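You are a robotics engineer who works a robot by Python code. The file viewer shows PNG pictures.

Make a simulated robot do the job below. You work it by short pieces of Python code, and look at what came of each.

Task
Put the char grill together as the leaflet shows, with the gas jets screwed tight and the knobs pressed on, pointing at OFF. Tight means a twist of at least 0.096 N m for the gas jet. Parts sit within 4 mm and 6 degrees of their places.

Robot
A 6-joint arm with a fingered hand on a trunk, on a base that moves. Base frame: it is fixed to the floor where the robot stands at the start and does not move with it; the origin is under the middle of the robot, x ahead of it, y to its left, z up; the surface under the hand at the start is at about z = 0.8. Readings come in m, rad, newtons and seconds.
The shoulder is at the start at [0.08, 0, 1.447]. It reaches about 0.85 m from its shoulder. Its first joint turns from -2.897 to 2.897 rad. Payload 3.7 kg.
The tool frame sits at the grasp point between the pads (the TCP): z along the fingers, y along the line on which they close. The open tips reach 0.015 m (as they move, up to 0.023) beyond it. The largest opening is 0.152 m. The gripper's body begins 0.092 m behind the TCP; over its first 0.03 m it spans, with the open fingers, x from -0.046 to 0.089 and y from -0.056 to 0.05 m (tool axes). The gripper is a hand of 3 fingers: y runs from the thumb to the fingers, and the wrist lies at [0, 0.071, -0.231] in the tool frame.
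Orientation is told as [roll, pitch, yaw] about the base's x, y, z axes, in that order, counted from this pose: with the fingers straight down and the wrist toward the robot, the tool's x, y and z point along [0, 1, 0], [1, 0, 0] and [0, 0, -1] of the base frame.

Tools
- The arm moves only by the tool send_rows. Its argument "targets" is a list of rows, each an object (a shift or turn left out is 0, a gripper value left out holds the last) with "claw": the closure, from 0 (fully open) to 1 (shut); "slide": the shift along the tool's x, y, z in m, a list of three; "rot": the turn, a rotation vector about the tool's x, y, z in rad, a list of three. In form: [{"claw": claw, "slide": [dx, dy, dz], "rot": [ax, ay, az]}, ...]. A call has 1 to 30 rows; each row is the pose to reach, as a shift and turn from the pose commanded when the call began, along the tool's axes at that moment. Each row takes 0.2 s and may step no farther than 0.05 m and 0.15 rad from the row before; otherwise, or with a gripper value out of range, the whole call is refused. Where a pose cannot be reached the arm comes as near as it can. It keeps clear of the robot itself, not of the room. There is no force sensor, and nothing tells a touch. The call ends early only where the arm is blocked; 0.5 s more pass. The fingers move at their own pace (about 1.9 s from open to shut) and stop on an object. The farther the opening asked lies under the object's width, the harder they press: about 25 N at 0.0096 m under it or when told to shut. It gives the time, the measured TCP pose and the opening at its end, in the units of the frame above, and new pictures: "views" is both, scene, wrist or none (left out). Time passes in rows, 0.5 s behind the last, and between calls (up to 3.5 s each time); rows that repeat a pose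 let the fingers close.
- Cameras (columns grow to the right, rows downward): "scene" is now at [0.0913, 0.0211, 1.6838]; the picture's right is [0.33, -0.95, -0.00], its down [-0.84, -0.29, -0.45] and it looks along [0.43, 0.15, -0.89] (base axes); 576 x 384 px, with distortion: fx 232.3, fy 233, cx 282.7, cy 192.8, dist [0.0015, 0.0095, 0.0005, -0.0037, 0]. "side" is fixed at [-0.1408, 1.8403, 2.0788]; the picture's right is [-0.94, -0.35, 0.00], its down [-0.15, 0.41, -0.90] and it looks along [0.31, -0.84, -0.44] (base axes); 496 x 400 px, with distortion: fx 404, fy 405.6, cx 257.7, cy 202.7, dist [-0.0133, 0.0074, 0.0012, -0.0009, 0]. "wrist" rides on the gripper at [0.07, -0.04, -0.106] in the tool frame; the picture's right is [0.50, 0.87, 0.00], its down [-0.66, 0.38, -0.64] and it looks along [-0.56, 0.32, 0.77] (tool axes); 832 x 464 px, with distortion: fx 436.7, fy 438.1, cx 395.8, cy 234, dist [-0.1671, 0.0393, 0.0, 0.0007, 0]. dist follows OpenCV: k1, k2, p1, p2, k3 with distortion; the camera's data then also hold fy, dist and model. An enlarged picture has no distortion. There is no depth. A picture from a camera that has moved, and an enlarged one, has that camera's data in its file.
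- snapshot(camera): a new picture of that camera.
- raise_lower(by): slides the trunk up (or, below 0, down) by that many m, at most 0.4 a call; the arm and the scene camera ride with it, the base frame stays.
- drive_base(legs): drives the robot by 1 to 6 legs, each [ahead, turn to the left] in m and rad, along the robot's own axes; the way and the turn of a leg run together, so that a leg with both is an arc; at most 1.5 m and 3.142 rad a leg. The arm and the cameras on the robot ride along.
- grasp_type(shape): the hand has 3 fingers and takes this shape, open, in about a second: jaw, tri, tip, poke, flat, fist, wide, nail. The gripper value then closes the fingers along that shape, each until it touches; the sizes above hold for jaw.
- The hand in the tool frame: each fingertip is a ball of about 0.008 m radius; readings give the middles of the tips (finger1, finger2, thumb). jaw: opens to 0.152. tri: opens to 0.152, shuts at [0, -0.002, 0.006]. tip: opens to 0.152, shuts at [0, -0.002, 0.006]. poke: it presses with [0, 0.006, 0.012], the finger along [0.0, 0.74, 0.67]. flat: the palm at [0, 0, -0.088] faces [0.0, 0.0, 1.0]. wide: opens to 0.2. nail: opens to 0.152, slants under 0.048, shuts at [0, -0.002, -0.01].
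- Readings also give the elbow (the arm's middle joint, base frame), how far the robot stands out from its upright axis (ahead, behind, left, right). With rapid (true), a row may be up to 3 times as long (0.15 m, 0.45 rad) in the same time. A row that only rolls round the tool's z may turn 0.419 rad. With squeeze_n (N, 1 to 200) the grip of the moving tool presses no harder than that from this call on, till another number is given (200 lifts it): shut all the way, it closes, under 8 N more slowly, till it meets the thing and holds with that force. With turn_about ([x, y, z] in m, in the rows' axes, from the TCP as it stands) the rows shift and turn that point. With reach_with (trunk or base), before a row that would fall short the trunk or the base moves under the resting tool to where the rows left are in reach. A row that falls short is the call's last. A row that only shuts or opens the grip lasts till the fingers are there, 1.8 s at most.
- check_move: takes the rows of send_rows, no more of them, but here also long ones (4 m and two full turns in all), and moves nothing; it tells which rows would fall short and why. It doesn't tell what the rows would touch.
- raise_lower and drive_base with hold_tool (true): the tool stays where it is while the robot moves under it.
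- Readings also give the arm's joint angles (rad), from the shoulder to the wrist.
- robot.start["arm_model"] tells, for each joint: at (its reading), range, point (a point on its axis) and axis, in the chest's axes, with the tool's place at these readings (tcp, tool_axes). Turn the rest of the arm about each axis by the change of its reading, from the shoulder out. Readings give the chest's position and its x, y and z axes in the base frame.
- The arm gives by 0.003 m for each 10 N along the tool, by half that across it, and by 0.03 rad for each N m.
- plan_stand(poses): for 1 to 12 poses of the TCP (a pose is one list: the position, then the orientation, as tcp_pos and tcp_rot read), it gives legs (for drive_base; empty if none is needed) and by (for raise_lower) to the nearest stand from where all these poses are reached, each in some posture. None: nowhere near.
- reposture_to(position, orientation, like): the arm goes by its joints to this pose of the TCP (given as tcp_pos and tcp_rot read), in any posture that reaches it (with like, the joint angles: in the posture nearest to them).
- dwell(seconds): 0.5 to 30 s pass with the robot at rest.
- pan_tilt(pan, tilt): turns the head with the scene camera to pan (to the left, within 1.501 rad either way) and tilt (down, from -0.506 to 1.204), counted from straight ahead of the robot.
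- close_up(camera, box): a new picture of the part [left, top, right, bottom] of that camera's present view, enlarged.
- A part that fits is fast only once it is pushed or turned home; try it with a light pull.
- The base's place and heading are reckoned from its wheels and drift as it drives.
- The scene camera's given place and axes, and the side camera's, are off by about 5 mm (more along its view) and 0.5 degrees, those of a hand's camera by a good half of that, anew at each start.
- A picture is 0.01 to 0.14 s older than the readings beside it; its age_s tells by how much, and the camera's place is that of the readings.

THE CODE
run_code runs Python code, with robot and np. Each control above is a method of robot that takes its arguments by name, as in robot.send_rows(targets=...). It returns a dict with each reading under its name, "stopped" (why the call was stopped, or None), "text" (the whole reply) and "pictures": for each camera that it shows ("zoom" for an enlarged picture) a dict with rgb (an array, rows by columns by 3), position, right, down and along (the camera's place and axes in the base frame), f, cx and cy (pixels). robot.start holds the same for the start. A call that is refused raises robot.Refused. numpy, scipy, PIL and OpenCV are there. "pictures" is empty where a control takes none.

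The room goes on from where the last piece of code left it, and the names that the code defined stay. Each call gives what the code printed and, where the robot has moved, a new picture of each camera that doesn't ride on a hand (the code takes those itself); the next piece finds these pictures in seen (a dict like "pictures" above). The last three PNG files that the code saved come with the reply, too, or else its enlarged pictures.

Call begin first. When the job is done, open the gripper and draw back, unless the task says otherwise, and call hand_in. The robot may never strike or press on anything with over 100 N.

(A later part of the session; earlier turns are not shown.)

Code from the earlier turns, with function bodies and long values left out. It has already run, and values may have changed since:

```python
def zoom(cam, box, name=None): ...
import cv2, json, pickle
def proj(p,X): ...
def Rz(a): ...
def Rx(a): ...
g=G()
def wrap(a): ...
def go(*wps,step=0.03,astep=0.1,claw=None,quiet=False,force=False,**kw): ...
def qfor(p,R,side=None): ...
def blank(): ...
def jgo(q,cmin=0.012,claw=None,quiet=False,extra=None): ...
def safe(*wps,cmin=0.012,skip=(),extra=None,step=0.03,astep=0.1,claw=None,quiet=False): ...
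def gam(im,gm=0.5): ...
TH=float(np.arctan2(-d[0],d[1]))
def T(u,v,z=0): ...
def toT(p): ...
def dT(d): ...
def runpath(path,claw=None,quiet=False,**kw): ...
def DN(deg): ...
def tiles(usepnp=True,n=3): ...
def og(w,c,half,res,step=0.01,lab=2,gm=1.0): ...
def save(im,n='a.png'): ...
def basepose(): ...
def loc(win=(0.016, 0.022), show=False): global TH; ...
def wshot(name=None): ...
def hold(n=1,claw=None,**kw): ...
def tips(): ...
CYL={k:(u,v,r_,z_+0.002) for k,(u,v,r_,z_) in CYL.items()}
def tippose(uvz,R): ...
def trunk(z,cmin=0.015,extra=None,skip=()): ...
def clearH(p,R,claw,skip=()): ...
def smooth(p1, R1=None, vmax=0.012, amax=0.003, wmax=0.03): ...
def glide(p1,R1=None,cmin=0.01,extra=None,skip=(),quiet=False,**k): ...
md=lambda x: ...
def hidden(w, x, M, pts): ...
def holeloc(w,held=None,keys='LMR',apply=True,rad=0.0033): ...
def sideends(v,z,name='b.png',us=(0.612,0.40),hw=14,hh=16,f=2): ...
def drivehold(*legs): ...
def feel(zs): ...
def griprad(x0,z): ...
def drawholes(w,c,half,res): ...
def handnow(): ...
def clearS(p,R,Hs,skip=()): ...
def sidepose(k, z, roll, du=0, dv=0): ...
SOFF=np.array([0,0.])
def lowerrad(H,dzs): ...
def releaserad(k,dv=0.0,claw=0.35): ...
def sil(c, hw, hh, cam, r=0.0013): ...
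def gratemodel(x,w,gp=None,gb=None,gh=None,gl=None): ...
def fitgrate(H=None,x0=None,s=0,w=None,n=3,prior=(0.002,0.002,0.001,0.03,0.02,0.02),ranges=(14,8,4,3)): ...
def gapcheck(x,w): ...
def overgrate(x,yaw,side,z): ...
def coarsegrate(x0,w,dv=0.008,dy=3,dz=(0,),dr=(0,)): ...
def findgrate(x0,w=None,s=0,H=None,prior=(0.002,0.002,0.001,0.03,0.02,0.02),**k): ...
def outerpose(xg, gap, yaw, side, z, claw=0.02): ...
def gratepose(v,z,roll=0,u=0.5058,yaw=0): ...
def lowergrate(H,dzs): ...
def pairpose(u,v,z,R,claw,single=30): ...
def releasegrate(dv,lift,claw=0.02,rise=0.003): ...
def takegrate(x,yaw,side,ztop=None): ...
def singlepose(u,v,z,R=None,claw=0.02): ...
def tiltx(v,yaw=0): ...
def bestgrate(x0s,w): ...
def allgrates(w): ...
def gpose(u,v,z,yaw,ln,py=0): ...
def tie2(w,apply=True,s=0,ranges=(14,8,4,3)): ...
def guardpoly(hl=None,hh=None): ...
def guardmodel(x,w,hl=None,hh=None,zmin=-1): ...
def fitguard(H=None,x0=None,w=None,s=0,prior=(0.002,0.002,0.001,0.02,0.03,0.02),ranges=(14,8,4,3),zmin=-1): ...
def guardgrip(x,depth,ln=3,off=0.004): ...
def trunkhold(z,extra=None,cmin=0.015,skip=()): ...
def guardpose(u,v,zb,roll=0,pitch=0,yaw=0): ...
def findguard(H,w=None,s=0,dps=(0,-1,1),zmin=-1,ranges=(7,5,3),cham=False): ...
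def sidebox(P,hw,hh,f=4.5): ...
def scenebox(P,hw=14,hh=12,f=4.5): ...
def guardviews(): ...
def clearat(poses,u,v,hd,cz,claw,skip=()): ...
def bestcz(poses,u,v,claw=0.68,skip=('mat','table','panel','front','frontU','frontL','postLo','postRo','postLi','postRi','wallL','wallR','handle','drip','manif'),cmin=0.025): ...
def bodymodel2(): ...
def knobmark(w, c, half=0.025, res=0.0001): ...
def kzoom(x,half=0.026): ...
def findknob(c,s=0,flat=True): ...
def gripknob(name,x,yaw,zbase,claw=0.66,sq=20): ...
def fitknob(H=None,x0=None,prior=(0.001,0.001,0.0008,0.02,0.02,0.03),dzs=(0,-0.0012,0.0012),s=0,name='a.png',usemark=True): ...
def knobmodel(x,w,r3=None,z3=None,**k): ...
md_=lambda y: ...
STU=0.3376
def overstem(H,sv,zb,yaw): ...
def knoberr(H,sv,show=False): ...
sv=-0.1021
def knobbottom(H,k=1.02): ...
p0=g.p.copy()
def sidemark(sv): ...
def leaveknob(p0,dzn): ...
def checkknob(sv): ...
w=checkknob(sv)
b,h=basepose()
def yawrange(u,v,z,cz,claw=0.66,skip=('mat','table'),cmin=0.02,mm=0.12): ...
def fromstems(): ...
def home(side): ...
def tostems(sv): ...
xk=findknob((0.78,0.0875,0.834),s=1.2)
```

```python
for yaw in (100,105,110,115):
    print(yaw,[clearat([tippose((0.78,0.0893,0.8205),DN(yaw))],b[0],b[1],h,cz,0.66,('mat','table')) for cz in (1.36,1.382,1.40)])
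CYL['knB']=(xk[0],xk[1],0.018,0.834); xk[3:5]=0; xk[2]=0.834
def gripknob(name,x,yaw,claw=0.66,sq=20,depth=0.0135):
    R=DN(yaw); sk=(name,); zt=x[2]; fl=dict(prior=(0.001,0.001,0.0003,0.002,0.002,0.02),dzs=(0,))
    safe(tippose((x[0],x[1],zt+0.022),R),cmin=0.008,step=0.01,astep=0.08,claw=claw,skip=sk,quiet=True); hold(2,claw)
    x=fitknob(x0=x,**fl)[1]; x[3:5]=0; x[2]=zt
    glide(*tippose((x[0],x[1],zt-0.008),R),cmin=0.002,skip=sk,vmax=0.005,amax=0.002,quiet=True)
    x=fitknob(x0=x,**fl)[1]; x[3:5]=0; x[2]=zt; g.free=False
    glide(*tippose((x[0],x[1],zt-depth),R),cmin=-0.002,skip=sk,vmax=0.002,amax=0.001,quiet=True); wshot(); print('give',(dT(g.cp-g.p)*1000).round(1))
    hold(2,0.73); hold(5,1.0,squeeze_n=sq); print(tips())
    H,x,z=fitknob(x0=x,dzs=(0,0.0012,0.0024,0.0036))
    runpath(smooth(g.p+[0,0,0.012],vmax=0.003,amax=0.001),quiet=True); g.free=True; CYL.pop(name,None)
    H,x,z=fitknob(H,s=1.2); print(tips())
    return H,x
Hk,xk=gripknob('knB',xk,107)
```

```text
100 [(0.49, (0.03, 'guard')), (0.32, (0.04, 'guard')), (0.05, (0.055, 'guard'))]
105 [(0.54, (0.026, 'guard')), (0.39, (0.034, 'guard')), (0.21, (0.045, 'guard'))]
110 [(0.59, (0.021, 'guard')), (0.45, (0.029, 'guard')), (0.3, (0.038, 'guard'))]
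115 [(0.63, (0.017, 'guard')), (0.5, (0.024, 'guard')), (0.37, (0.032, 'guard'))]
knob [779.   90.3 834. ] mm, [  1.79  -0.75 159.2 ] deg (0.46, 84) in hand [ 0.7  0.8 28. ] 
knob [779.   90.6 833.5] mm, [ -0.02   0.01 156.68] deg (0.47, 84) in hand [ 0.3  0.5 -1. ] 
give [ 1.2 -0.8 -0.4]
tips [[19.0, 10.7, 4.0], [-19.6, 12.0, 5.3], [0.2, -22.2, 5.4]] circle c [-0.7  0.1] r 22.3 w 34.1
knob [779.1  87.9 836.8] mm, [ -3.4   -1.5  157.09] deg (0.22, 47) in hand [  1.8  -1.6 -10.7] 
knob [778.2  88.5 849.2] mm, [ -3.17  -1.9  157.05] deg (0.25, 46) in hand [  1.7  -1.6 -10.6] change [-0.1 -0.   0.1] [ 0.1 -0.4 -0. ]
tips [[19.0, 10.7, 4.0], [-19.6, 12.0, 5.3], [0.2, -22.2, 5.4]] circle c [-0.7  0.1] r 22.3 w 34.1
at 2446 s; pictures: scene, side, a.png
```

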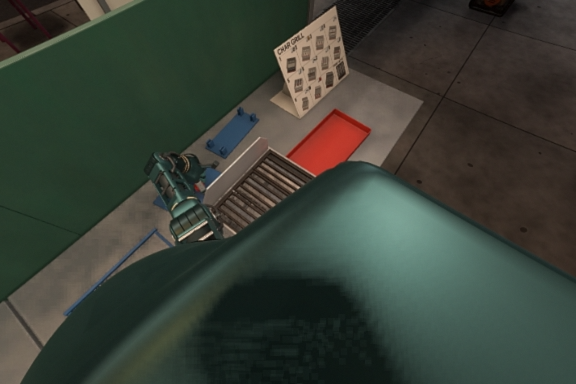

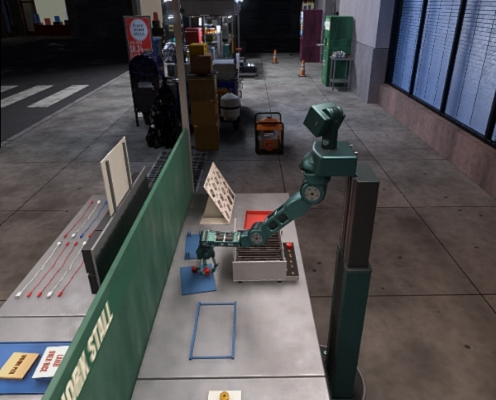

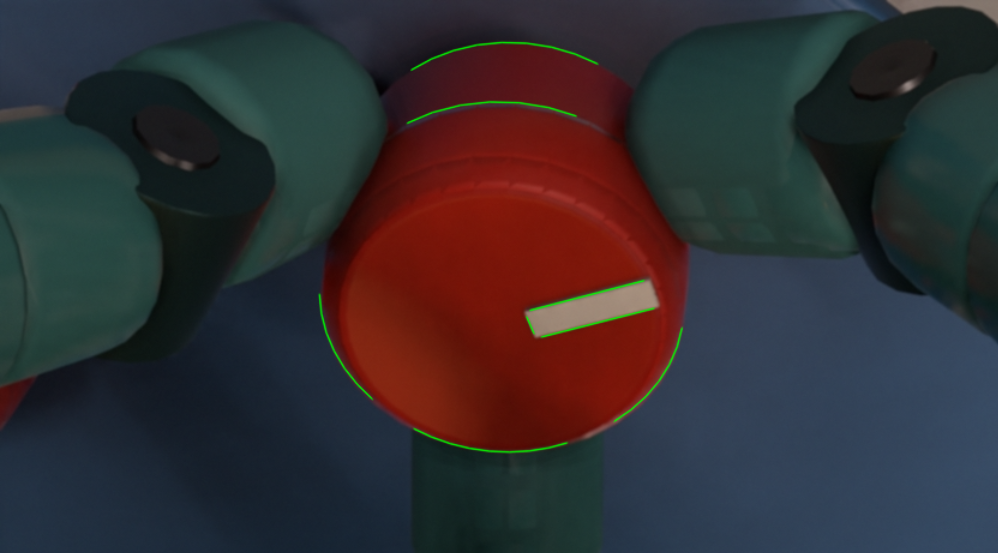

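```python
def setknob(H,u,v,yaw,name,zt=0.802):
    R=DN(yaw); f=lambda zb:(T(u,v,zb)-R@knobbottom(H),R)
    safe(f(zt+0.05),cmin=0.015,step=0.025,quiet=True)
    glide(*f(zt+0.006),cmin=0.0,vmax=0.006,amax=0.002,quiet=True); g.free=False
    for dz in (0.003,0.001,-0.0005,-0.002,-0.0035,-0.005):
        runpath(smooth(*f(zt+dz),vmax=0.001,amax=0.001),quiet=True); H1,x,z=fitknob(H,dzs=(0,)); e=dT(g.cp-g.p); print('  dz',dz,'give',(e*1000).round(1))
        if e[2]>0.0017: break
    runpath(smooth(g.p+[0,0,0.0012],vmax=0.001,amax=0.001),quiet=True)
    hold(4,0.68); g.free=True
    go((g.p+[0,0,0.02],None),step=0.004,quiet=True); go((g.p+[0,0,0.03],None),step=0.01,quiet=True)
    x=findknob((u,v,zt+0.0255),s=1.0); CYL[name]=(x[0],x[1],0.018,x[2]); return x
safe((g.p+[0,0,0.06],None),cmin=0.005,step=0.015,quiet=True)
safe((T(0.77,0.25,0.95),DN(107)),cmin=0.02,quiet=True)
trunk(1.472)
safe((T(0.62,0.33,0.97),DN(105)),cmin=0.03,quiet=True)
xB=setknob(Hk,0.54,0.33,98,'knB')
```

```text
chest 1.4668 tcp [0.77   0.2492 1.036 ]
knob [539.3 328.7 832.3] mm, [ -3.27  -0.42 147.39] deg (0.47, 49) in hand [  1.5  -1.4 -10.7] change [-0.2  0.2 -0.1] [-0.3  1.3 -0.8]
  dz 0.003 give [0.3 0.9 1.7]
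knob [539.8 328.7 829. ] mm, [ -3.32  -0.59 147.38] deg (0.38, 49) in hand [  1.4  -1.4 -10.7] change [-0.3  0.2 -0.1] [-0.3  1.2 -0.8]
  dz 0.001 give [0.8 0.9 0.4]
knob [539.5 328.8 828.4] mm, [ -3.26  -0.49 147.38] deg (0.4, 49) in hand [  1.4  -1.4 -10.7] change [-0.3  0.2 -0.1] [-0.2  1.2 -0.8]
  dz -0.0005 give [0.6 1.  1.3]
knob [539.6 329.  827.2] mm, [ -3.06  -0.56 147.45] deg (0.39, 49) in hand [  1.4  -1.3 -10.8] change [-0.3  0.3 -0.2] [-0.1  1.1 -0.7]
  dz -0.002 give [0.6 1.1 1.5]
knob [539.2 329.1 827. ] mm, [ -2.01  -0.31 147.37] deg (0.45, 48) in hand [  1.2  -1.  -11. ] change [-0.5  0.6 -0.4] [ 1.   1.3 -0.8]
  dz -0.0035 give [0.1 0.8 2.5]
knob [539.4 328.1 826.3] mm, [ -0.03  -0.46 147.32] deg (0.24, 84) in hand [ 0.5 -1.8 39. ]
at 2469 s; pictures: scene, side, a.png
```

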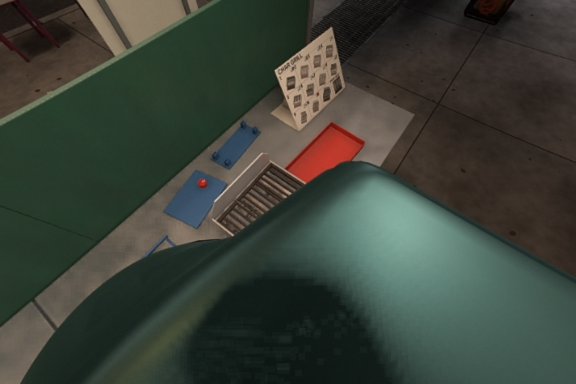

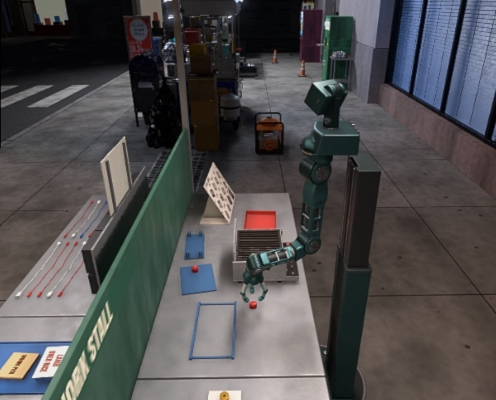

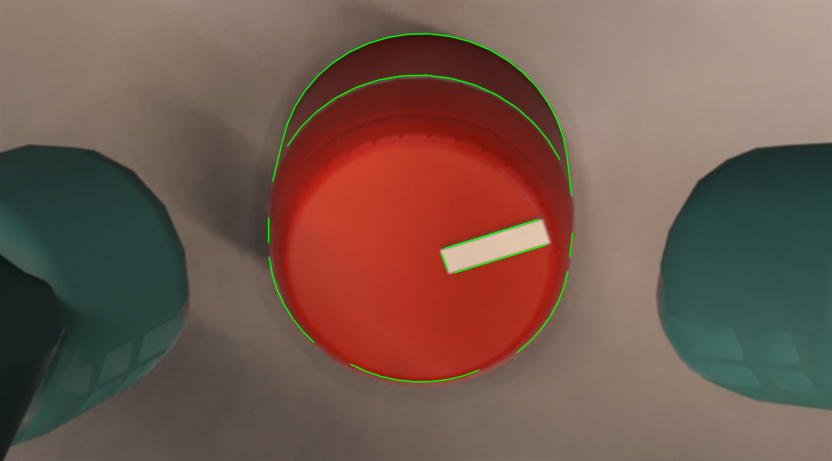

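```python
safe((T(0.56,0.32,1.0),DN(110)),cmin=0.01,quiet=True)
home(-1)
y3=np.degrees(wrap(np.radians(120)+xB[5]))
jgo(qfor(*tippose((0.55,0.32,1.0),DN(y3))),cmin=0.04,quiet=True)
safe(tippose((xB[0],xB[1],0.875),DN(y3)),cmin=0.02,quiet=True)
xB=findknob((xB[0],xB[1],0.8263)); zt=xB[2]; xB[3:5]=0; xB[2]=0.8263; CYL['knB']=(xB[0],xB[1],0.018,0.8263)
Hk,xk=gripknob('knB',xB,120+np.degrees(xB[5]),depth=0.0125)
```

```text
Traceback (most recent call last):
  File "code352", line 4, in <module>
    jgo(qfor(*tippose((0.55,0.32,1.0),DN(y3))),cmin=0.04,quiet=True)
        ~~~~^^^^^^^^^^^^^^^^^^^^^^^^^^^^^^^^^^
  File "code30", line 6, in qfor
    if not so: raise RuntimeError('no ik')
               ^^^^^^^^^^^^^^^^^^^^^^^^^^^
RuntimeError: no ik
at 2487 s; pictures: scene, side
```

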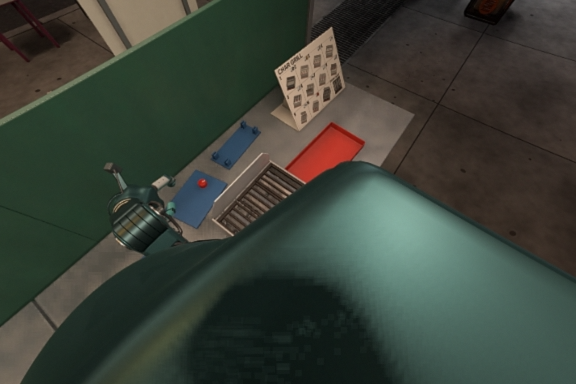

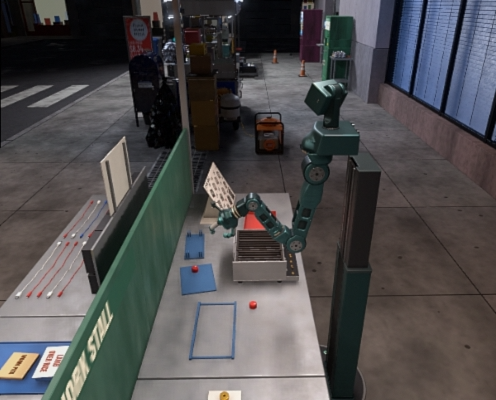

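```python
jgo(qfor(*tippose((0.55,0.32,0.99),DN(-130))),cmin=0.04,quiet=True)
safe(tippose((xB[0],xB[1],0.90),DN(-125)),tippose((xB[0],xB[1],0.875),DN(y3)),cmin=0.02,quiet=True)
xB=findknob((xB[0],xB[1],0.8263)); xB[3:5]=0; xB[2]=0.8263; CYL['knB']=(xB[0],xB[1],0.018,0.8263)
Hk,xk=gripknob('knB',xB,120+np.degrees(xB[5]),depth=0.0125)
```

```text
knob [543.1 331.5 827.3] mm, [ -0.04   0.01 146.68] deg (0.43, 84) in hand [ 4.  -3.6 53.9] 
knob [543.3 331.1 826.9] mm, [ -0.    -0.02 146.95] deg (0.25, 84) in hand [ 0.6  0.4 27.3] 
knob [542.7 331.  825.4] mm, [  0.    -0.02 146.96] deg (0.05, 84) in hand [-0.7  0.3 -1.2] 
give [ 0.4 -0.2 -0.1]
tips [[20.5, 12.0, 6.3], [-18.9, 12.5, 5.6], [-0.4, -22.9, 6.4]] circle c [0.6 0.2] r 23.1 w 30.7
knob [546.7 331.6 826.6] mm, [  2.85  -2.01 147.42] deg (0.24, 47) in hand [ 3.3 -1.1 -6.6] 
knob [546.3 331.9 838.4] mm, [  2.5   -2.43 146.95] deg (0.37, 47) in hand [ 3.4 -1.1 -6.8] change [ 0.1 -0.  -0.2] [-0.3 -0.4 -0.3]
tips [[20.5, 12.0, 6.3], [-18.9, 12.5, 5.6], [-0.4, -22.9, 6.4]] circle c [0.6 0.2] r 23.1 w 30.8
at 2502 s; pictures: scene, side, a.png
```

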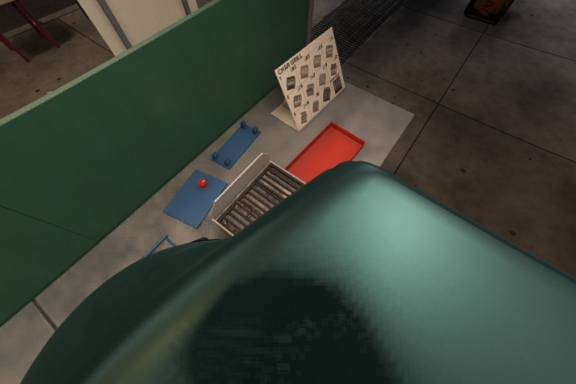

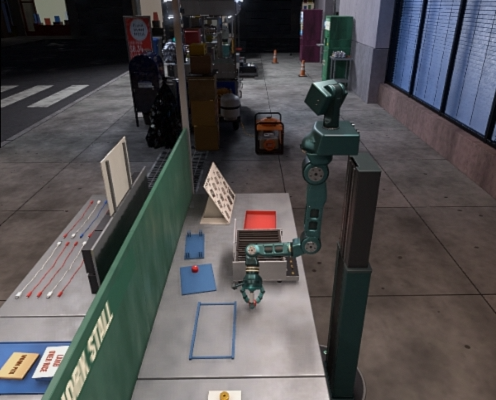

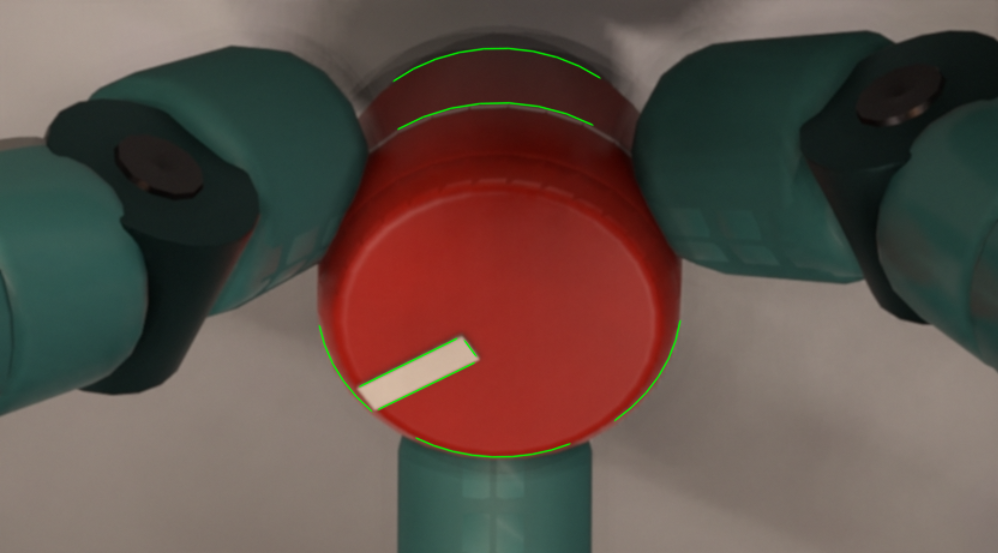

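```python
safe((g.p+[0,0,0.05],None),cmin=0.002,step=0.015,quiet=True)
safe(tippose((0.55,0.32,0.92),DN(-125)),tippose((0.55,0.32,0.99),DN(-130)),cmin=0.02,quiet=True)
sv=0.0001
tostems(sv+0.01)
safe(tippose((0.334,sv+0.007,0.94),DN(120)),cmin=0.01,step=0.02,quiet=True)
loc(); Hk,xk,z=fitknob(Hk,s=1.2); print('bottom',knobbottom(Hk)*1000)
w=tiles(True); save(og(w,(0.338,sv,0.8457),0.03,0.00005,step=0.005,gm=0.6),'b.png')
```

```text
loc: too few 1
knob [331.7   3.7 953.4] mm, [ 2.67 -1.68 -0.07] deg (0.43, 49) in hand [ 3.9 -1.6 -7.3] change [ 0.5 -0.4 -0.5] [ 0.2  0.7 -0.4]
bottom [ 1.3868 -0.1842 18.3553]
pnp n 2 rms 0.000 shift [ 0.7  0.6 -0.1] rot [-0.1 -0.  -0.5]
at 2516 s; pictures: scene, side, a.png, b.png
```

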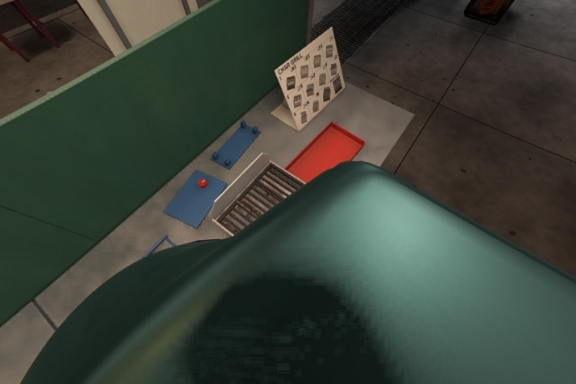

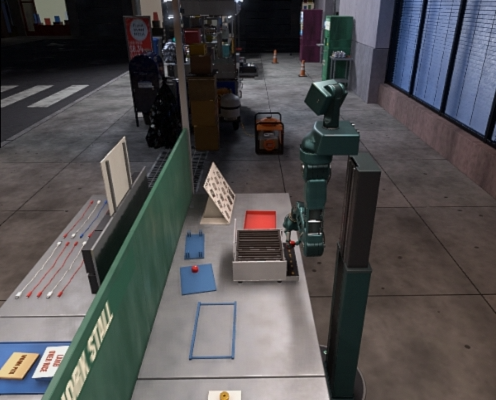

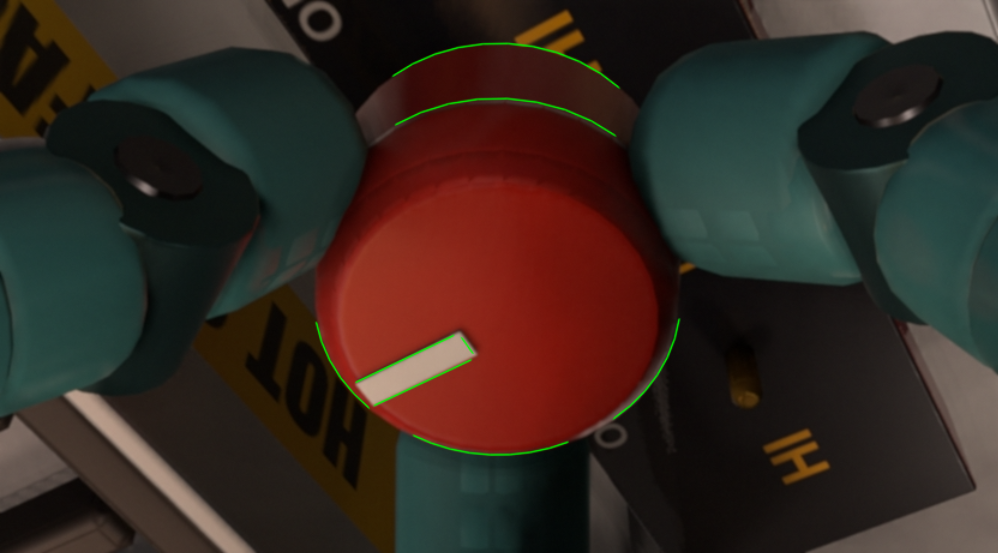

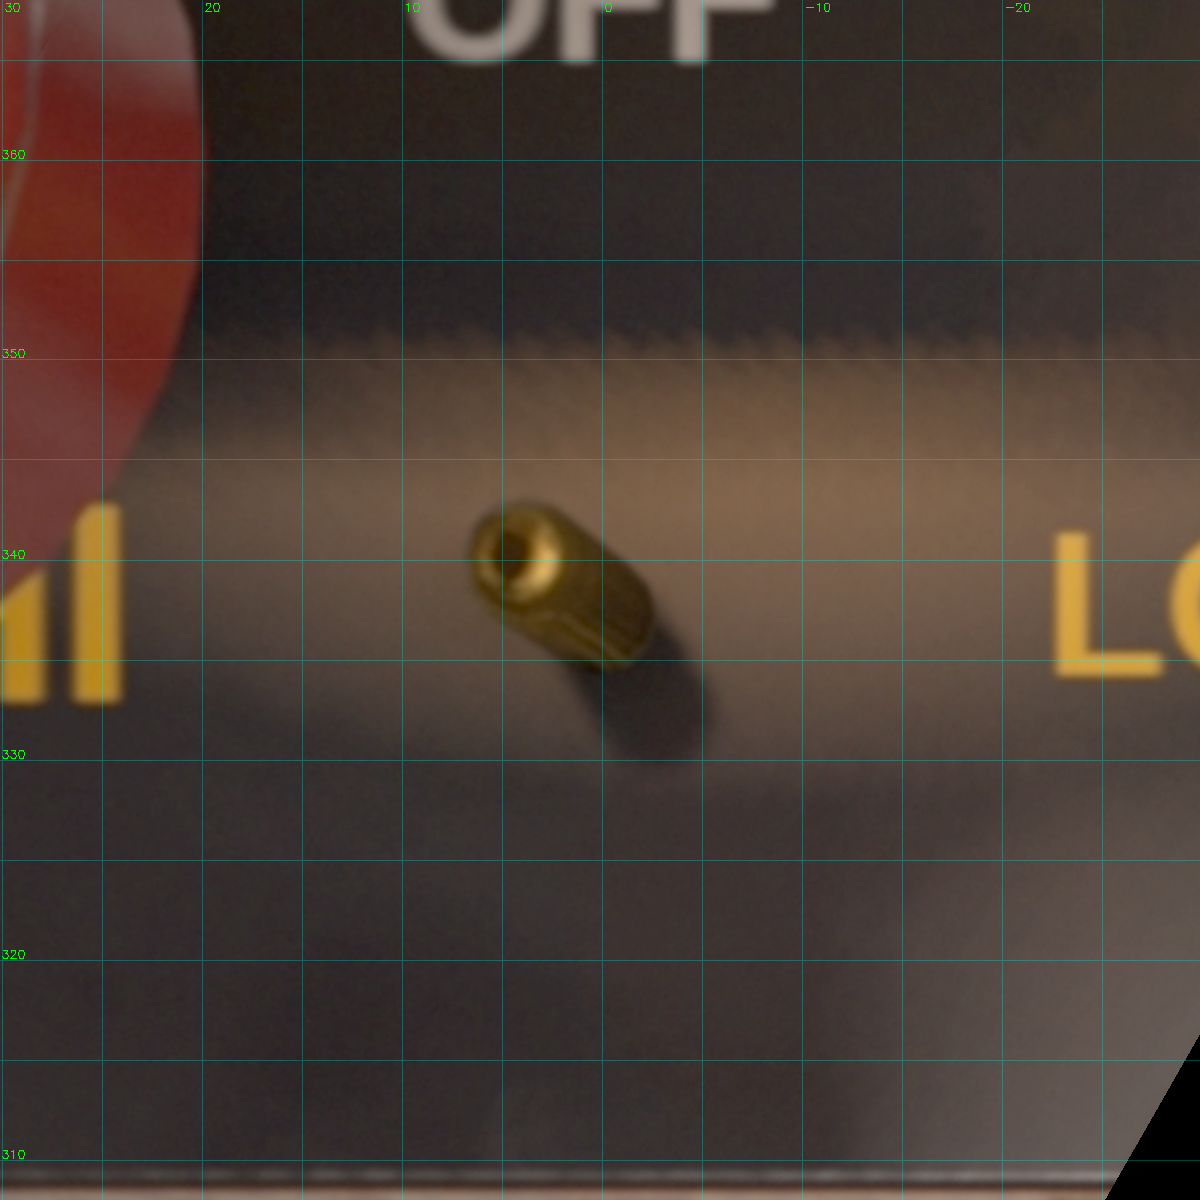

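```python
def stemR(x,Rnow):
    # turn the hand so that the knob reads like the first one did when seated (roll -0.6, mark 0); no lean toward the panel
    A=Rz(TH); return A@Rz(-x[5]-np.radians(0.5))@Rx(np.radians(-0.6)-x[3])@A.T@Rnow
def overstem(H,sv,zb,R): return T(STU,sv,zb)-R@knobbottom(H),R
Rk=stemR(xk,g.R); print(clearH(*overstem(Hk,sv,0.846,Rk),0.81))
glide(*overstem(Hk,sv,0.895,Rk),cmin=0.001,vmax=0.006,amax=0.002,quiet=True); d=knoberr(Hk,sv)
glide(*overstem(Hk,sv,0.866,Rk),cmin=0.001,vmax=0.004,amax=0.001,quiet=True); d=knoberr(Hk,sv); Hk,xk,z=fitknob(Hk); d=knoberr(Hk,sv)
save(sidebox((0.338,sv,0.87),18,16,6),'b.png')
```

```text
[('panel', (3.0, 11)), ('front', (5.2, 14)), ('frontU', (9.2, 14)), ('g3', (9.2, 14))]
pnp n 2 rms 0.002 shift [0.2 0.6 0.2] rot [ 0.4 -0.  -4.2]
   bore from stem foot [ 0.6  0.4 49.6]
pnp n 3 rms 0.026 shift [0.9 0.6 0.3] rot [ 0.7 -0.1 -2.4]
   bore from stem foot [ 1.3  0.4 20.6]
knob [336.4  -0.9 891.4] mm, [-0.34 -1.45  0.14] deg (0.38, 49) in hand [ 3.8 -1.5 -6.9] change [-0.1  0.1  0.3] [0.3 0.2 0.6]
pnp n 3 rms 0.026 shift [0.9 0.6 0.3] rot [ 0.7 -0.1 -2.4]
   bore from stem foot [ 1.2  0.7 20.3]
at 2521 s; pictures: scene, side, b.png
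```

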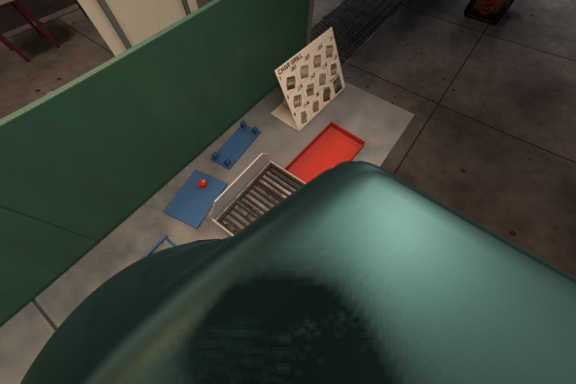

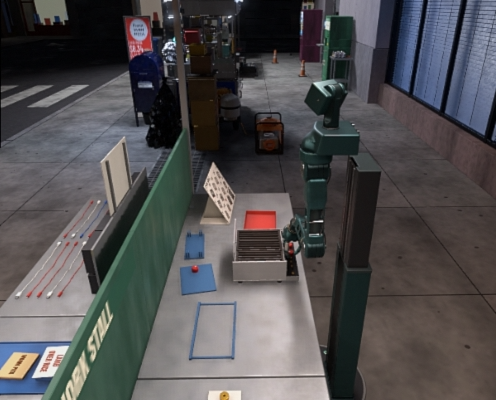

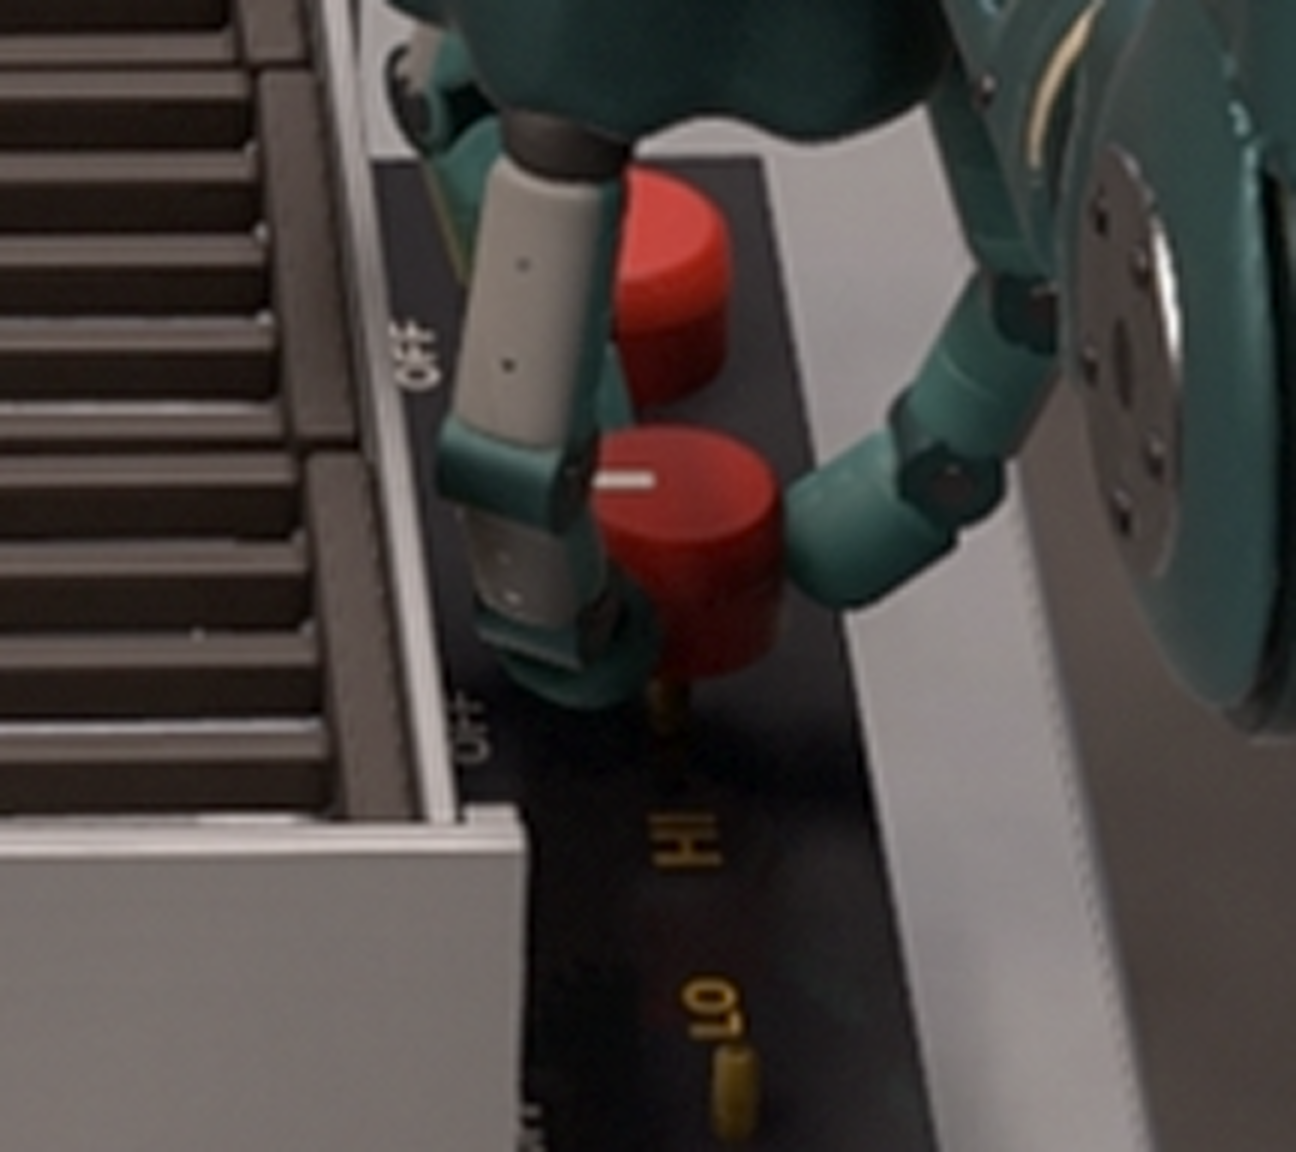

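```python
def pressknob(H,sv,d):
    runpath(smooth(g.p+Rz(TH)@[-0.0003-d[0],-0.0003-d[1],0.0165-d[2]],vmax=0.001,amax=0.001),quiet=True); d=knoberr(H,sv)
    g.free=False; p0=g.p.copy(); e0=0
    for dz in (0.003,0.006,0.009,0.012,0.0145,0.0165,0.0185,0.020,0.0215,0.023,0.0245):
        runpath(smooth(p0+[0,0,-dz],vmax=0.001,amax=0.001),quiet=True)
        d=knoberr(H,sv); H1,x,z=fitknob(H,dzs=(0,0.001)); e=dT(g.cp-g.p); print('  dz',dz,'give',(e*1000).round(1))
        if e[2]>(0.0028 if dz<0.013 else 0.005): break
    return p0,dz,e[2]
p0,dz,e=pressknob(Hk,sv,d); print(tips())
save(sidebox((0.338,sv,0.87),18,16,6),'b.png')
```

```text
pnp n 3 rms 0.028 shift [0.7 0.5 0. ] rot [ 0.2 -0.  -2. ]
   bore from stem foot [-0.4 -0.6 16.5]
pnp n 2 rms 0.002 shift [-0.   1.   0.3] rot [ 0.3 -0.  -1.9]
   bore from stem foot [-0.8 -0.5 13.9]
knob [335.4  -2.8 885.5] mm, [ 0.12 -1.27  0.25] deg (0.25, 50) in hand [ 3.9 -1.8 -7.4] change [ 0.1 -0.3 -0.4] [0.4 0.3 0.2]
  dz 0.003 give [ 0.3 -0.4  0.2]
pnp n 2 rms 0.001 shift [-0.3  0.9 -0.1] rot [-0.1  0.  -2.9]
   bore from stem foot [-1.  -0.7 10.5]
knob [335.3  -2.7 882.3] mm, [ 0.11 -1.72  0.23] deg (0.36, 50) in hand [ 3.9 -1.7 -7.3] change [ 0.1 -0.3 -0.4] [ 0.4 -0.2  0.2]
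  dz 0.006 give [ 0.3 -0.3  0.1]
pnp n 3 rms 0.030 shift [ 0.1  1.6 -0.3] rot [ 0.3  0.  -1.1]
   bore from stem foot [-0.6 -0.6  7.9]
knob [335.5  -3.4 880.1] mm, [ 0.26 -1.57  0.25] deg (0.26, 50) in hand [ 3.8 -1.8 -7.4] change [ 0.1 -0.3 -0.4] [ 0.5 -0.   0.1]
  dz 0.009 give [ 0.4 -1.1  0.8]
pnp n 3 rms 0.027 shift [ 0.2  0.9 -0.8] rot [ 0.2  0.1 -1.4]
   bore from stem foot [-0.8 -0.7  4.8]
knob [335.1  -2.9 877.7] mm, [ 1.03 -2.    0.48] deg (0.3, 50) in hand [ 3.9 -1.8 -7.6] change [ 0.1 -0.3 -0.6] [ 1.4 -0.5  0.4]
  dz 0.012 give [ 0.1 -0.5  1.1]
pnp n 3 rms 0.031 shift [ 0.5  1.  -0.4] rot [ 0.2  0.  -2.5]
   bore from stem foot [-0.7 -0.6  2.1]
knob [334.8  -2.8 874.5] mm, [ 1.13 -2.08  0.49] deg (0.25, 49) in hand [ 4.  -1.8 -7.6] change [ 0.2 -0.3 -0.6] [ 1.4 -0.6  0.3]
  dz 0.0145 give [-0.2 -0.4  0.5]
pnp n 3 rms 0.031 shift [ 0.1  0.6 -0.9] rot [-0.4  0.1 -0.6]
   bore from stem foot [-0.6 -0.6  0.1]
knob [335.5  -2.3 873.1] mm, [ 1.01 -2.11  0.47] deg (0.31, 49) in hand [ 3.8 -1.7 -7.5] change [ 0.  -0.2 -0.6] [ 1.3 -0.5  0.4]
  dz 0.0165 give [ 0.4 -0.   1.1]
pnp n 3 rms 0.037 shift [ 0.4  0.8 -0.5] rot [ 0.9  0.1 -1.1]
   bore from stem foot [-0.7 -0.6 -0.2]
knob [335.5  -2.2 873. ] mm, [ 0.26 -1.09  0.3 ] deg (0.41, 47) in hand [ 3.4 -1.6 -8.2] change [-0.3 -0.2 -1.3] [0.8 0.3 0.2]
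  dz 0.0185 give [ 0.1 -0.3  2.3]
pnp n 3 rms 0.036 shift [ 0.4  0.9 -0.3] rot [-0.   0.  -0.9]
   bore from stem foot [-0.6 -0.7 -0.2]
knob [335.5  -2.2 872.9] mm, [ 0.24 -1.19  0.19] deg (0.39, 47) in hand [ 3.5 -1.5 -8.3] change [-0.3 -0.  -1.4] [0.8 0.2 0.1]
  dz 0.02 give [ 0.2 -0.4  3.6]
pnp n 3 rms 0.032 shift [ 1.   0.8 -0.3] rot [-0.2  0.  -0.4]
   bore from stem foot [-0.5 -0.8 -0.9]
knob [335.   -2.2 872.8] mm, [ 0.28 -1.19  0.01] deg (0.41, 47) in hand [ 3.5 -1.6 -8.9] change [-0.3 -0.1 -2. ] [ 1.   0.4 -0.1]
  dz 0.0215 give [-0.4 -0.3  4.4]
pnp n 3 rms 0.028 shift [ 1.   0.9 -0.2] rot [-0.8  0.  -1.3]
   bore from stem foot [-0.4 -0.9 -1.2]
knob [335.   -2.1 872.7] mm, [ 0.27 -0.96  0.25] deg (0.4, 47) in hand [ 3.4 -1.4 -9.2] change [-0.3  0.  -2.3] [1.  0.6 0.1]
  dz 0.023 give [-0.4 -0.4  5.6]
tips [[21.2, 11.9, 5.0], [-18.9, 12.5, 5.6], [0.1, -22.1, 4.5]] circle c [1.  0.9] r 23.0 w 31.8
at 2536 s; pictures: scene, side, b.png
```

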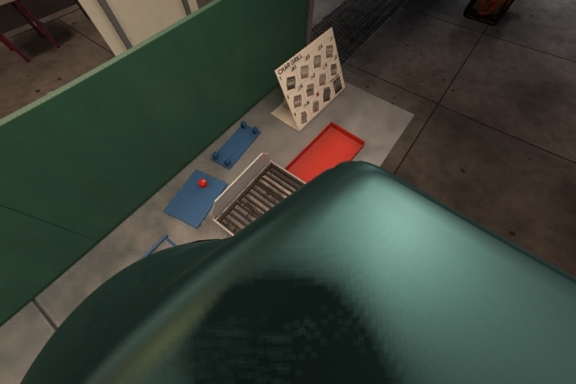

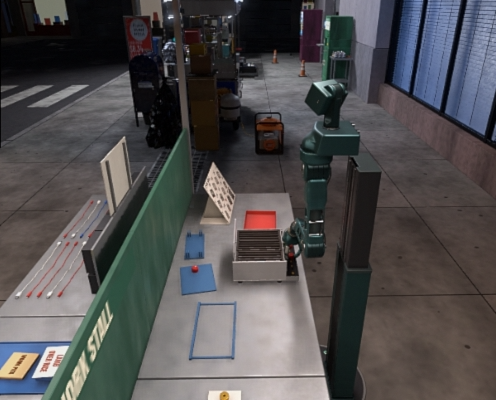

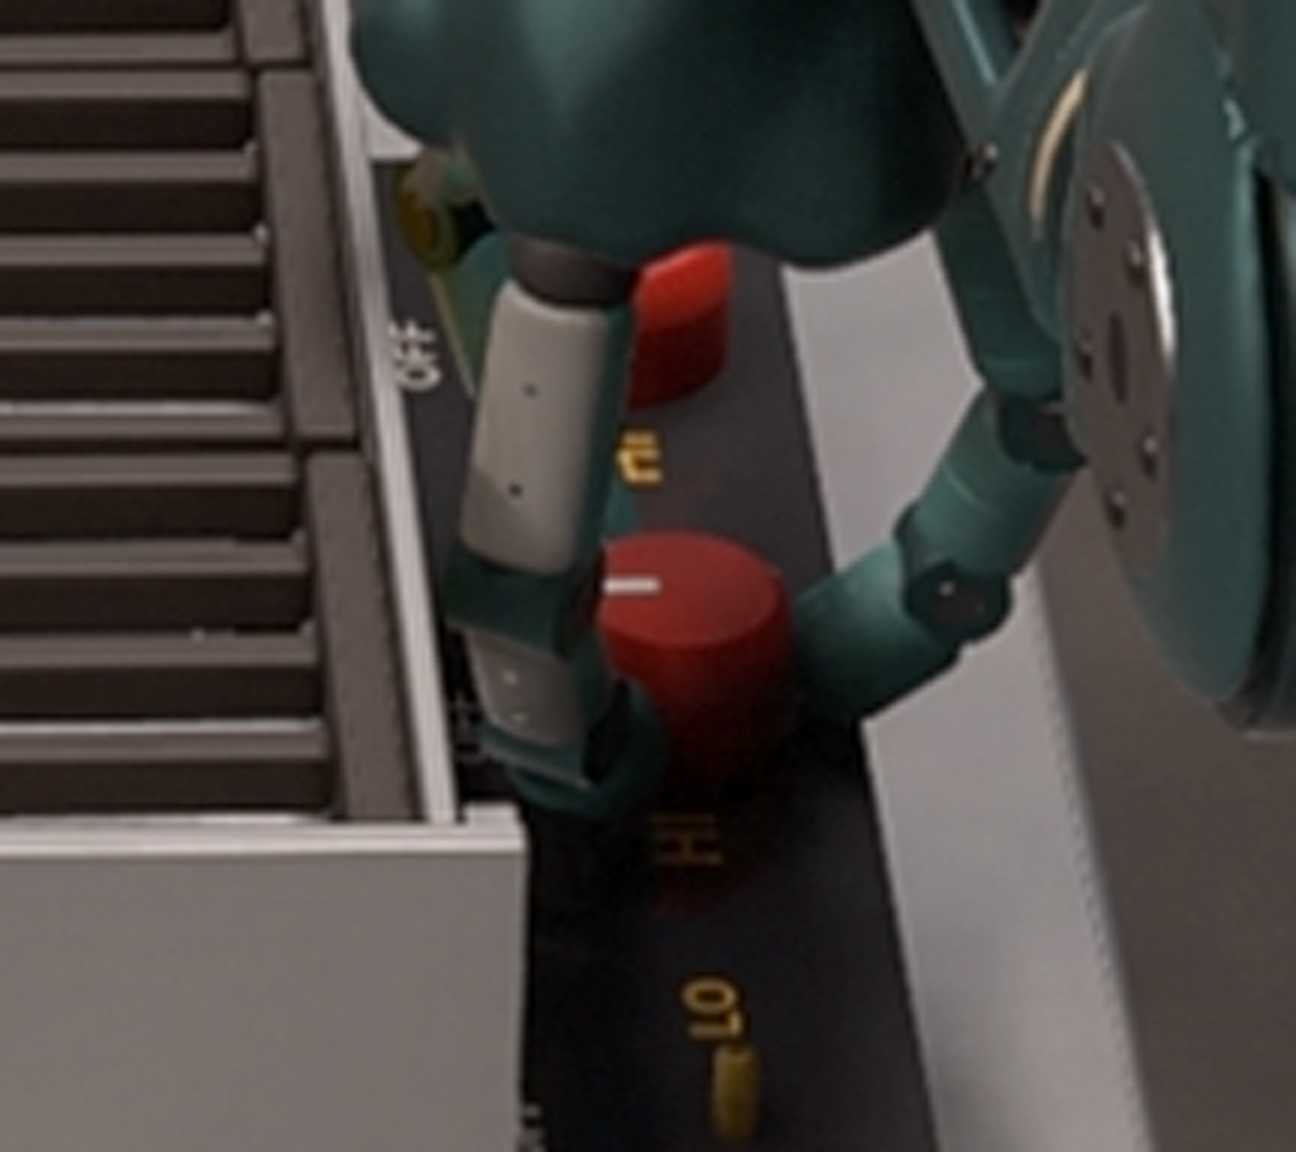

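```python
def sidemark(sv):
    sp=robot.snapshot(camera='side')['pictures']['side']; uv=np.round(proj(sp,T(0.338,sv,0.87))[0]+SOFF)
    zz=zoom('side',[uv[0]-41,uv[1]-33,uv[0]+41,uv[1]+33]); im=zz['rgb'].astype('f4'); Hh,Ww=im.shape[:2]; c=im[Hh//2-20:Hh//2+30,Ww//2-40:Ww//2+40]
    red=((c[...,0]>1.8*c[...,1])&(c[...,0]>50)).astype('u1'); n,lab,st,ce=cv2.connectedComponentsWithStats(red); k=1+st[1:,4].argmax()
    hm=cv2.fillConvexPoly(np.zeros_like(red),cv2.convexHull(cv2.findNonZero((lab==k).astype('u1'))),1)
    wt=np.clip(c[...,2]-70,0,None)*cv2.erode(hm,np.ones((3,3),'u1')); yy,xx=np.mgrid[:c.shape[0],:c.shape[1]]
    return -(wt*yy).sum()/wt.sum()/(6*404/2100*0.82)
def pulltest(H,sv,p0,dzn):
    m0=sidemark(sv); ok=True
    for dz in (dzn+0.003,dzn,dzn-0.0012,dzn-0.0024):
        runpath(smooth(p0+[0,0,-dz],vmax=0.001,amax=0.001),quiet=True)
        H1,x,z=fitknob(H,dzs=(0,-0.001,0.001,0.002)); e=dT(g.cp-g.p); m=sidemark(sv)-m0; print('  dz %.4f'%dz,'give',(e*1000).round(1),'knob rose mm %.2f'%m)
        if m>0.7: ok=False; break
    return ok
ok=pulltest(Hk,sv,p0,0.0168); print(ok)
if ok:
    leaveknob(p0,0.0168); CYL['kM']=(STU,sv,0.018,0.871)
    safe(tippose((0.325,sv-0.003,0.93),DN(120)),cmin=0.003,step=0.01,quiet=True); hold(3,0.6)
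    w=checkknob(sv); save(gam(w['rgb'],0.6),'a.png')
save(sidebox((0.338,sv,0.87),18,16,6),'b.png')
```

```text
knob [335.3  -1.9 872.9] mm, [ 0.12 -0.49  0.25] deg (0.4, 47) in hand [ 3.5 -1.5 -8.6] change [-0.3 -0.  -1.7] [0.7 0.9 0.2]
  dz 0.0198 give [-0.  -0.1  3.1] knob rose mm -0.14
knob [335.4  -2.4 873.2] mm, [ 0.06 -0.75  0.27] deg (0.12, 47) in hand [ 3.5 -1.7 -8. ] change [-0.3 -0.3 -1.1] [0.5 0.7 0.1]
  dz 0.0168 give [-0.1 -0.4  1. ] knob rose mm -0.13
knob [335.4  -2.5 873.2] mm, [ 0.09 -0.62  0.26] deg (0.39, 48) in hand [ 3.4 -1.8 -8.1] change [-0.3 -0.3 -1.2] [0.5 0.8 0.1]
  dz 0.0156 give [-0.2 -0.4 -0.2] knob rose mm -0.14
knob [336.   -1.7 873.8] mm, [ 0.08 -0.3   0.55] deg (0.37, 49) in hand [ 3.4 -1.9 -7.6] change [-0.4 -0.4 -0.7] [0.4 1.1 0.5]
  dz 0.0144 give [ 0.3  0.5 -0.4] knob rose mm -0.18
True
tips [[24.3, 13.8, 5.6], [-23.9, 14.2, 7.3], [-0.3, -27.4, 6.0]] circle c [0.1 0.3] r 27.7 w 39.8
pnp n 4 rms 0.063 shift [0.3 1.4 0.2] rot [-0.2  1.9 -8. ]
mark [345.9   0.1] az 1.4 [11.9  3.1]
at 2552 s; pictures: scene, side, a.png, b.png
```

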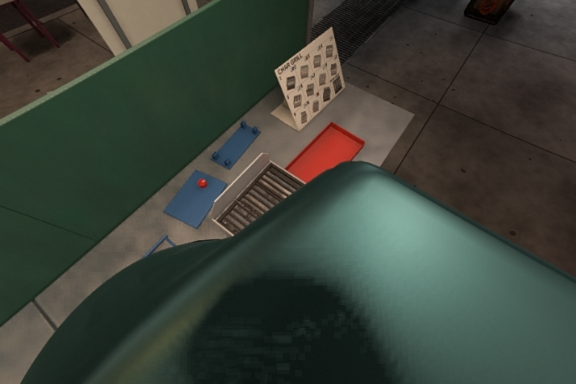

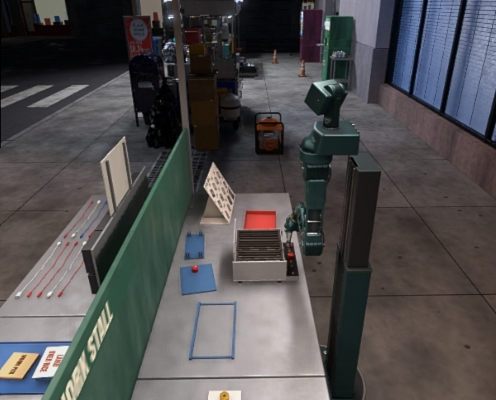

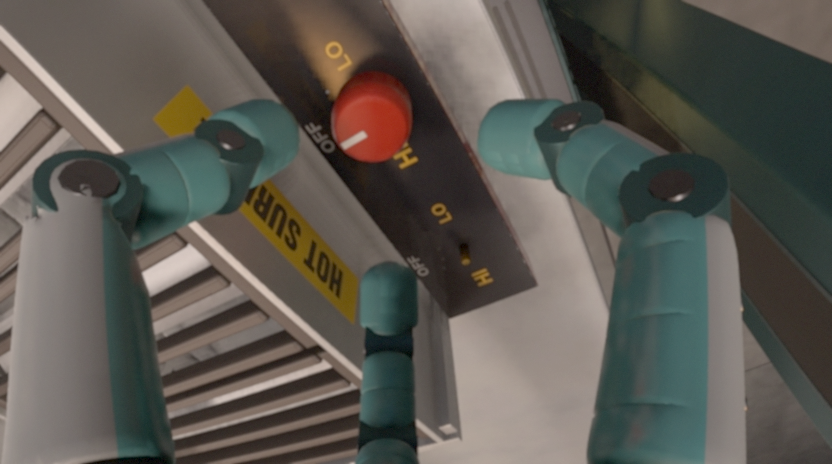

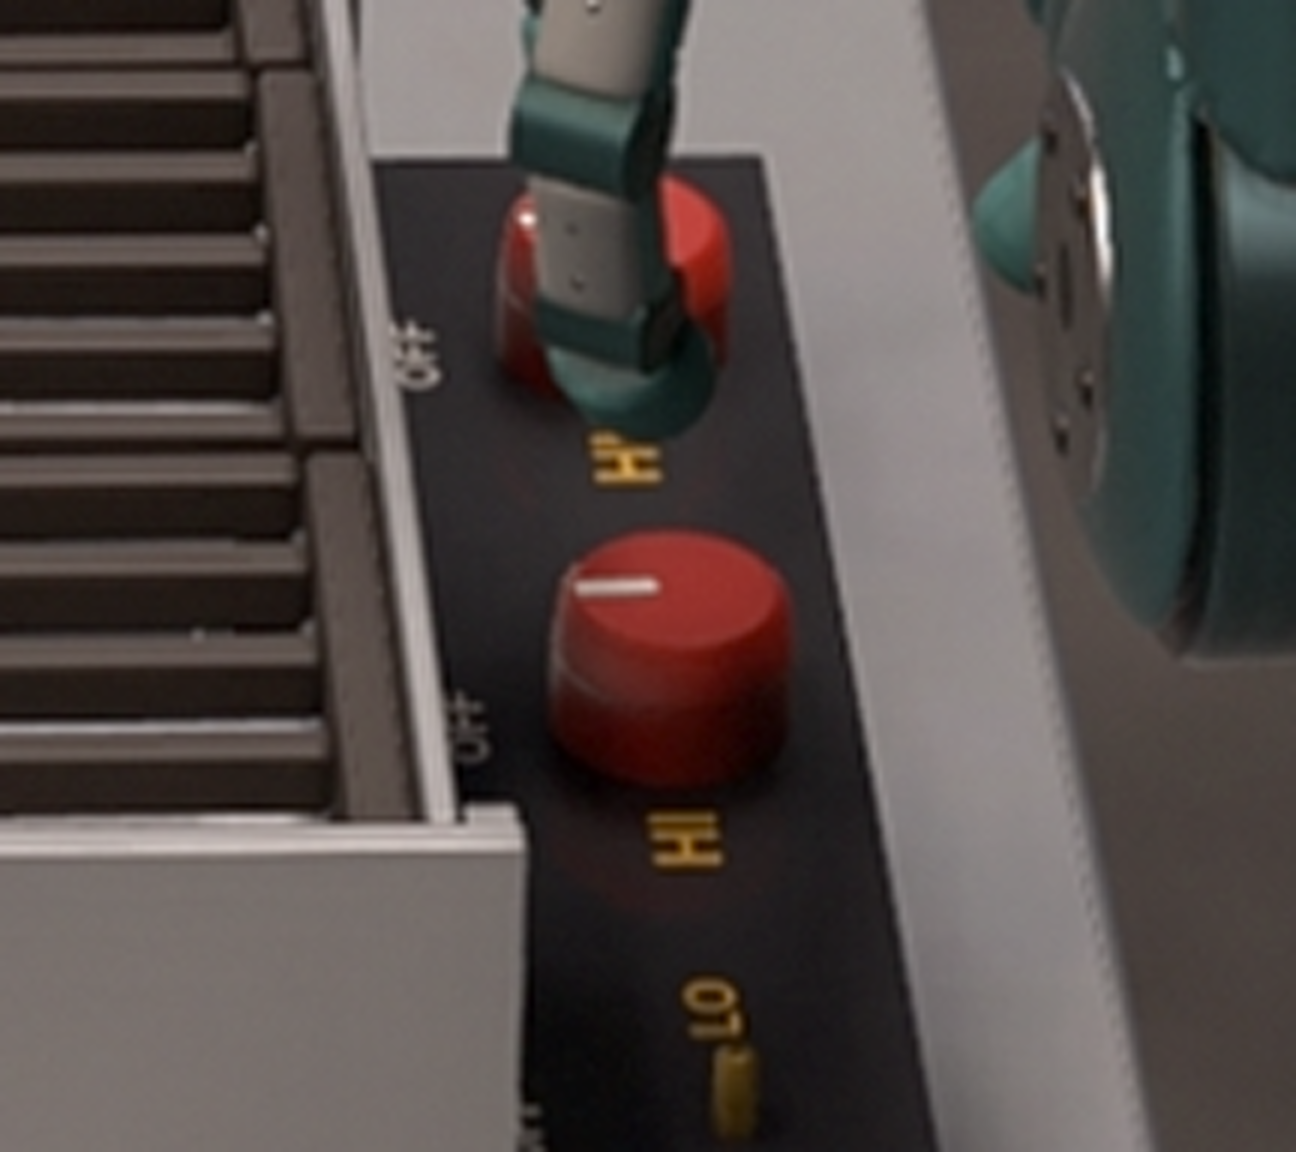

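```python
hold(3,0.73)
pz=p0+[0,0,-0.0185]
glide(pz+[0,0,0.028],Rk,cmin=0.002,skip=('kM',),vmax=0.005,amax=0.002,quiet=True)
xm=np.r_[0.3355,-0.002,0.873,0,0,0.01]
_,xm,z=fitknob(x0=xm,prior=(0.001,0.001,0.0005,0.002,0.002,0.02))
glide(pz,Rk,cmin=0.0,skip=('kM',),vmax=0.003,amax=0.001,quiet=True); g.free=False
H2,x,z=fitknob(x0=xm,dzs=(0,-0.001,0.001)); print('give',(dT(g.cp-g.p)*1000).round(1)); m0=sidemark(sv)
hold(5,1.0,squeeze_n=20); H2,x,z=fitknob(x0=x,dzs=(0,-0.001,0.001)); print('give',(dT(g.cp-g.p)*1000).round(1),'rose %.2f'%(sidemark(sv)-m0))
for dz in (0.001,0.002,0.003,0.004):
    runpath(smooth(pz+[0,0,dz],vmax=0.001,amax=0.001),quiet=True)
    H1,x,z=fitknob(H2,dzs=(0,-0.001,0.001)); e=dT(g.cp-g.p); m=sidemark(sv)-m0; print('  up %.4f'%dz,'give',(e*1000).round(1),'knob rose mm %.2f'%m)
    if m>0.7 or e[2]<-0.002: break
blank()
```

```text
knob [336.   -2.3 873.4] mm, [ 0.07 -0.02  0.26] deg (0.47, 60) in hand [ 2.7 -1.1 17.1] 
knob [336.   -2.2 873.5] mm, [ 0.08 -0.19  0.49] deg (0.36, 65) in hand [  3.2  -1.6 -10.3] 
give [ 0.4 -0.5  0.8]
knob [336.3  -2.3 873. ] mm, [ 0.06 -0.11  0.49] deg (0.29, 49) in hand [  3.1  -2.  -11.6] 
give [ 0.4 -0.3 -1.1] rose 0.04
knob [336.3  -2.2 872.9] mm, [-0.13 -0.16  0.4 ] deg (0.28, 50) in hand [  3.   -2.  -11.2] change [-0.1  0.   0.4] [-0.2 -0.1 -0.1]
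  up 0.0010 give [ 0.2 -0.3 -1.8] knob rose mm 0.06
knob [336.3  -2.3 873. ] mm, [0.07 0.02 0.7 ] deg (0.37, 49) in hand [  3.1  -2.1 -11.3] change [-0.  -0.1  0.3] [-0.1  0.1  0.2]
  up 0.0020 give [ 0.3 -0.3 -2.8] knob rose mm 0.04
at 2564 s; pictures: scene, side, a.png
```

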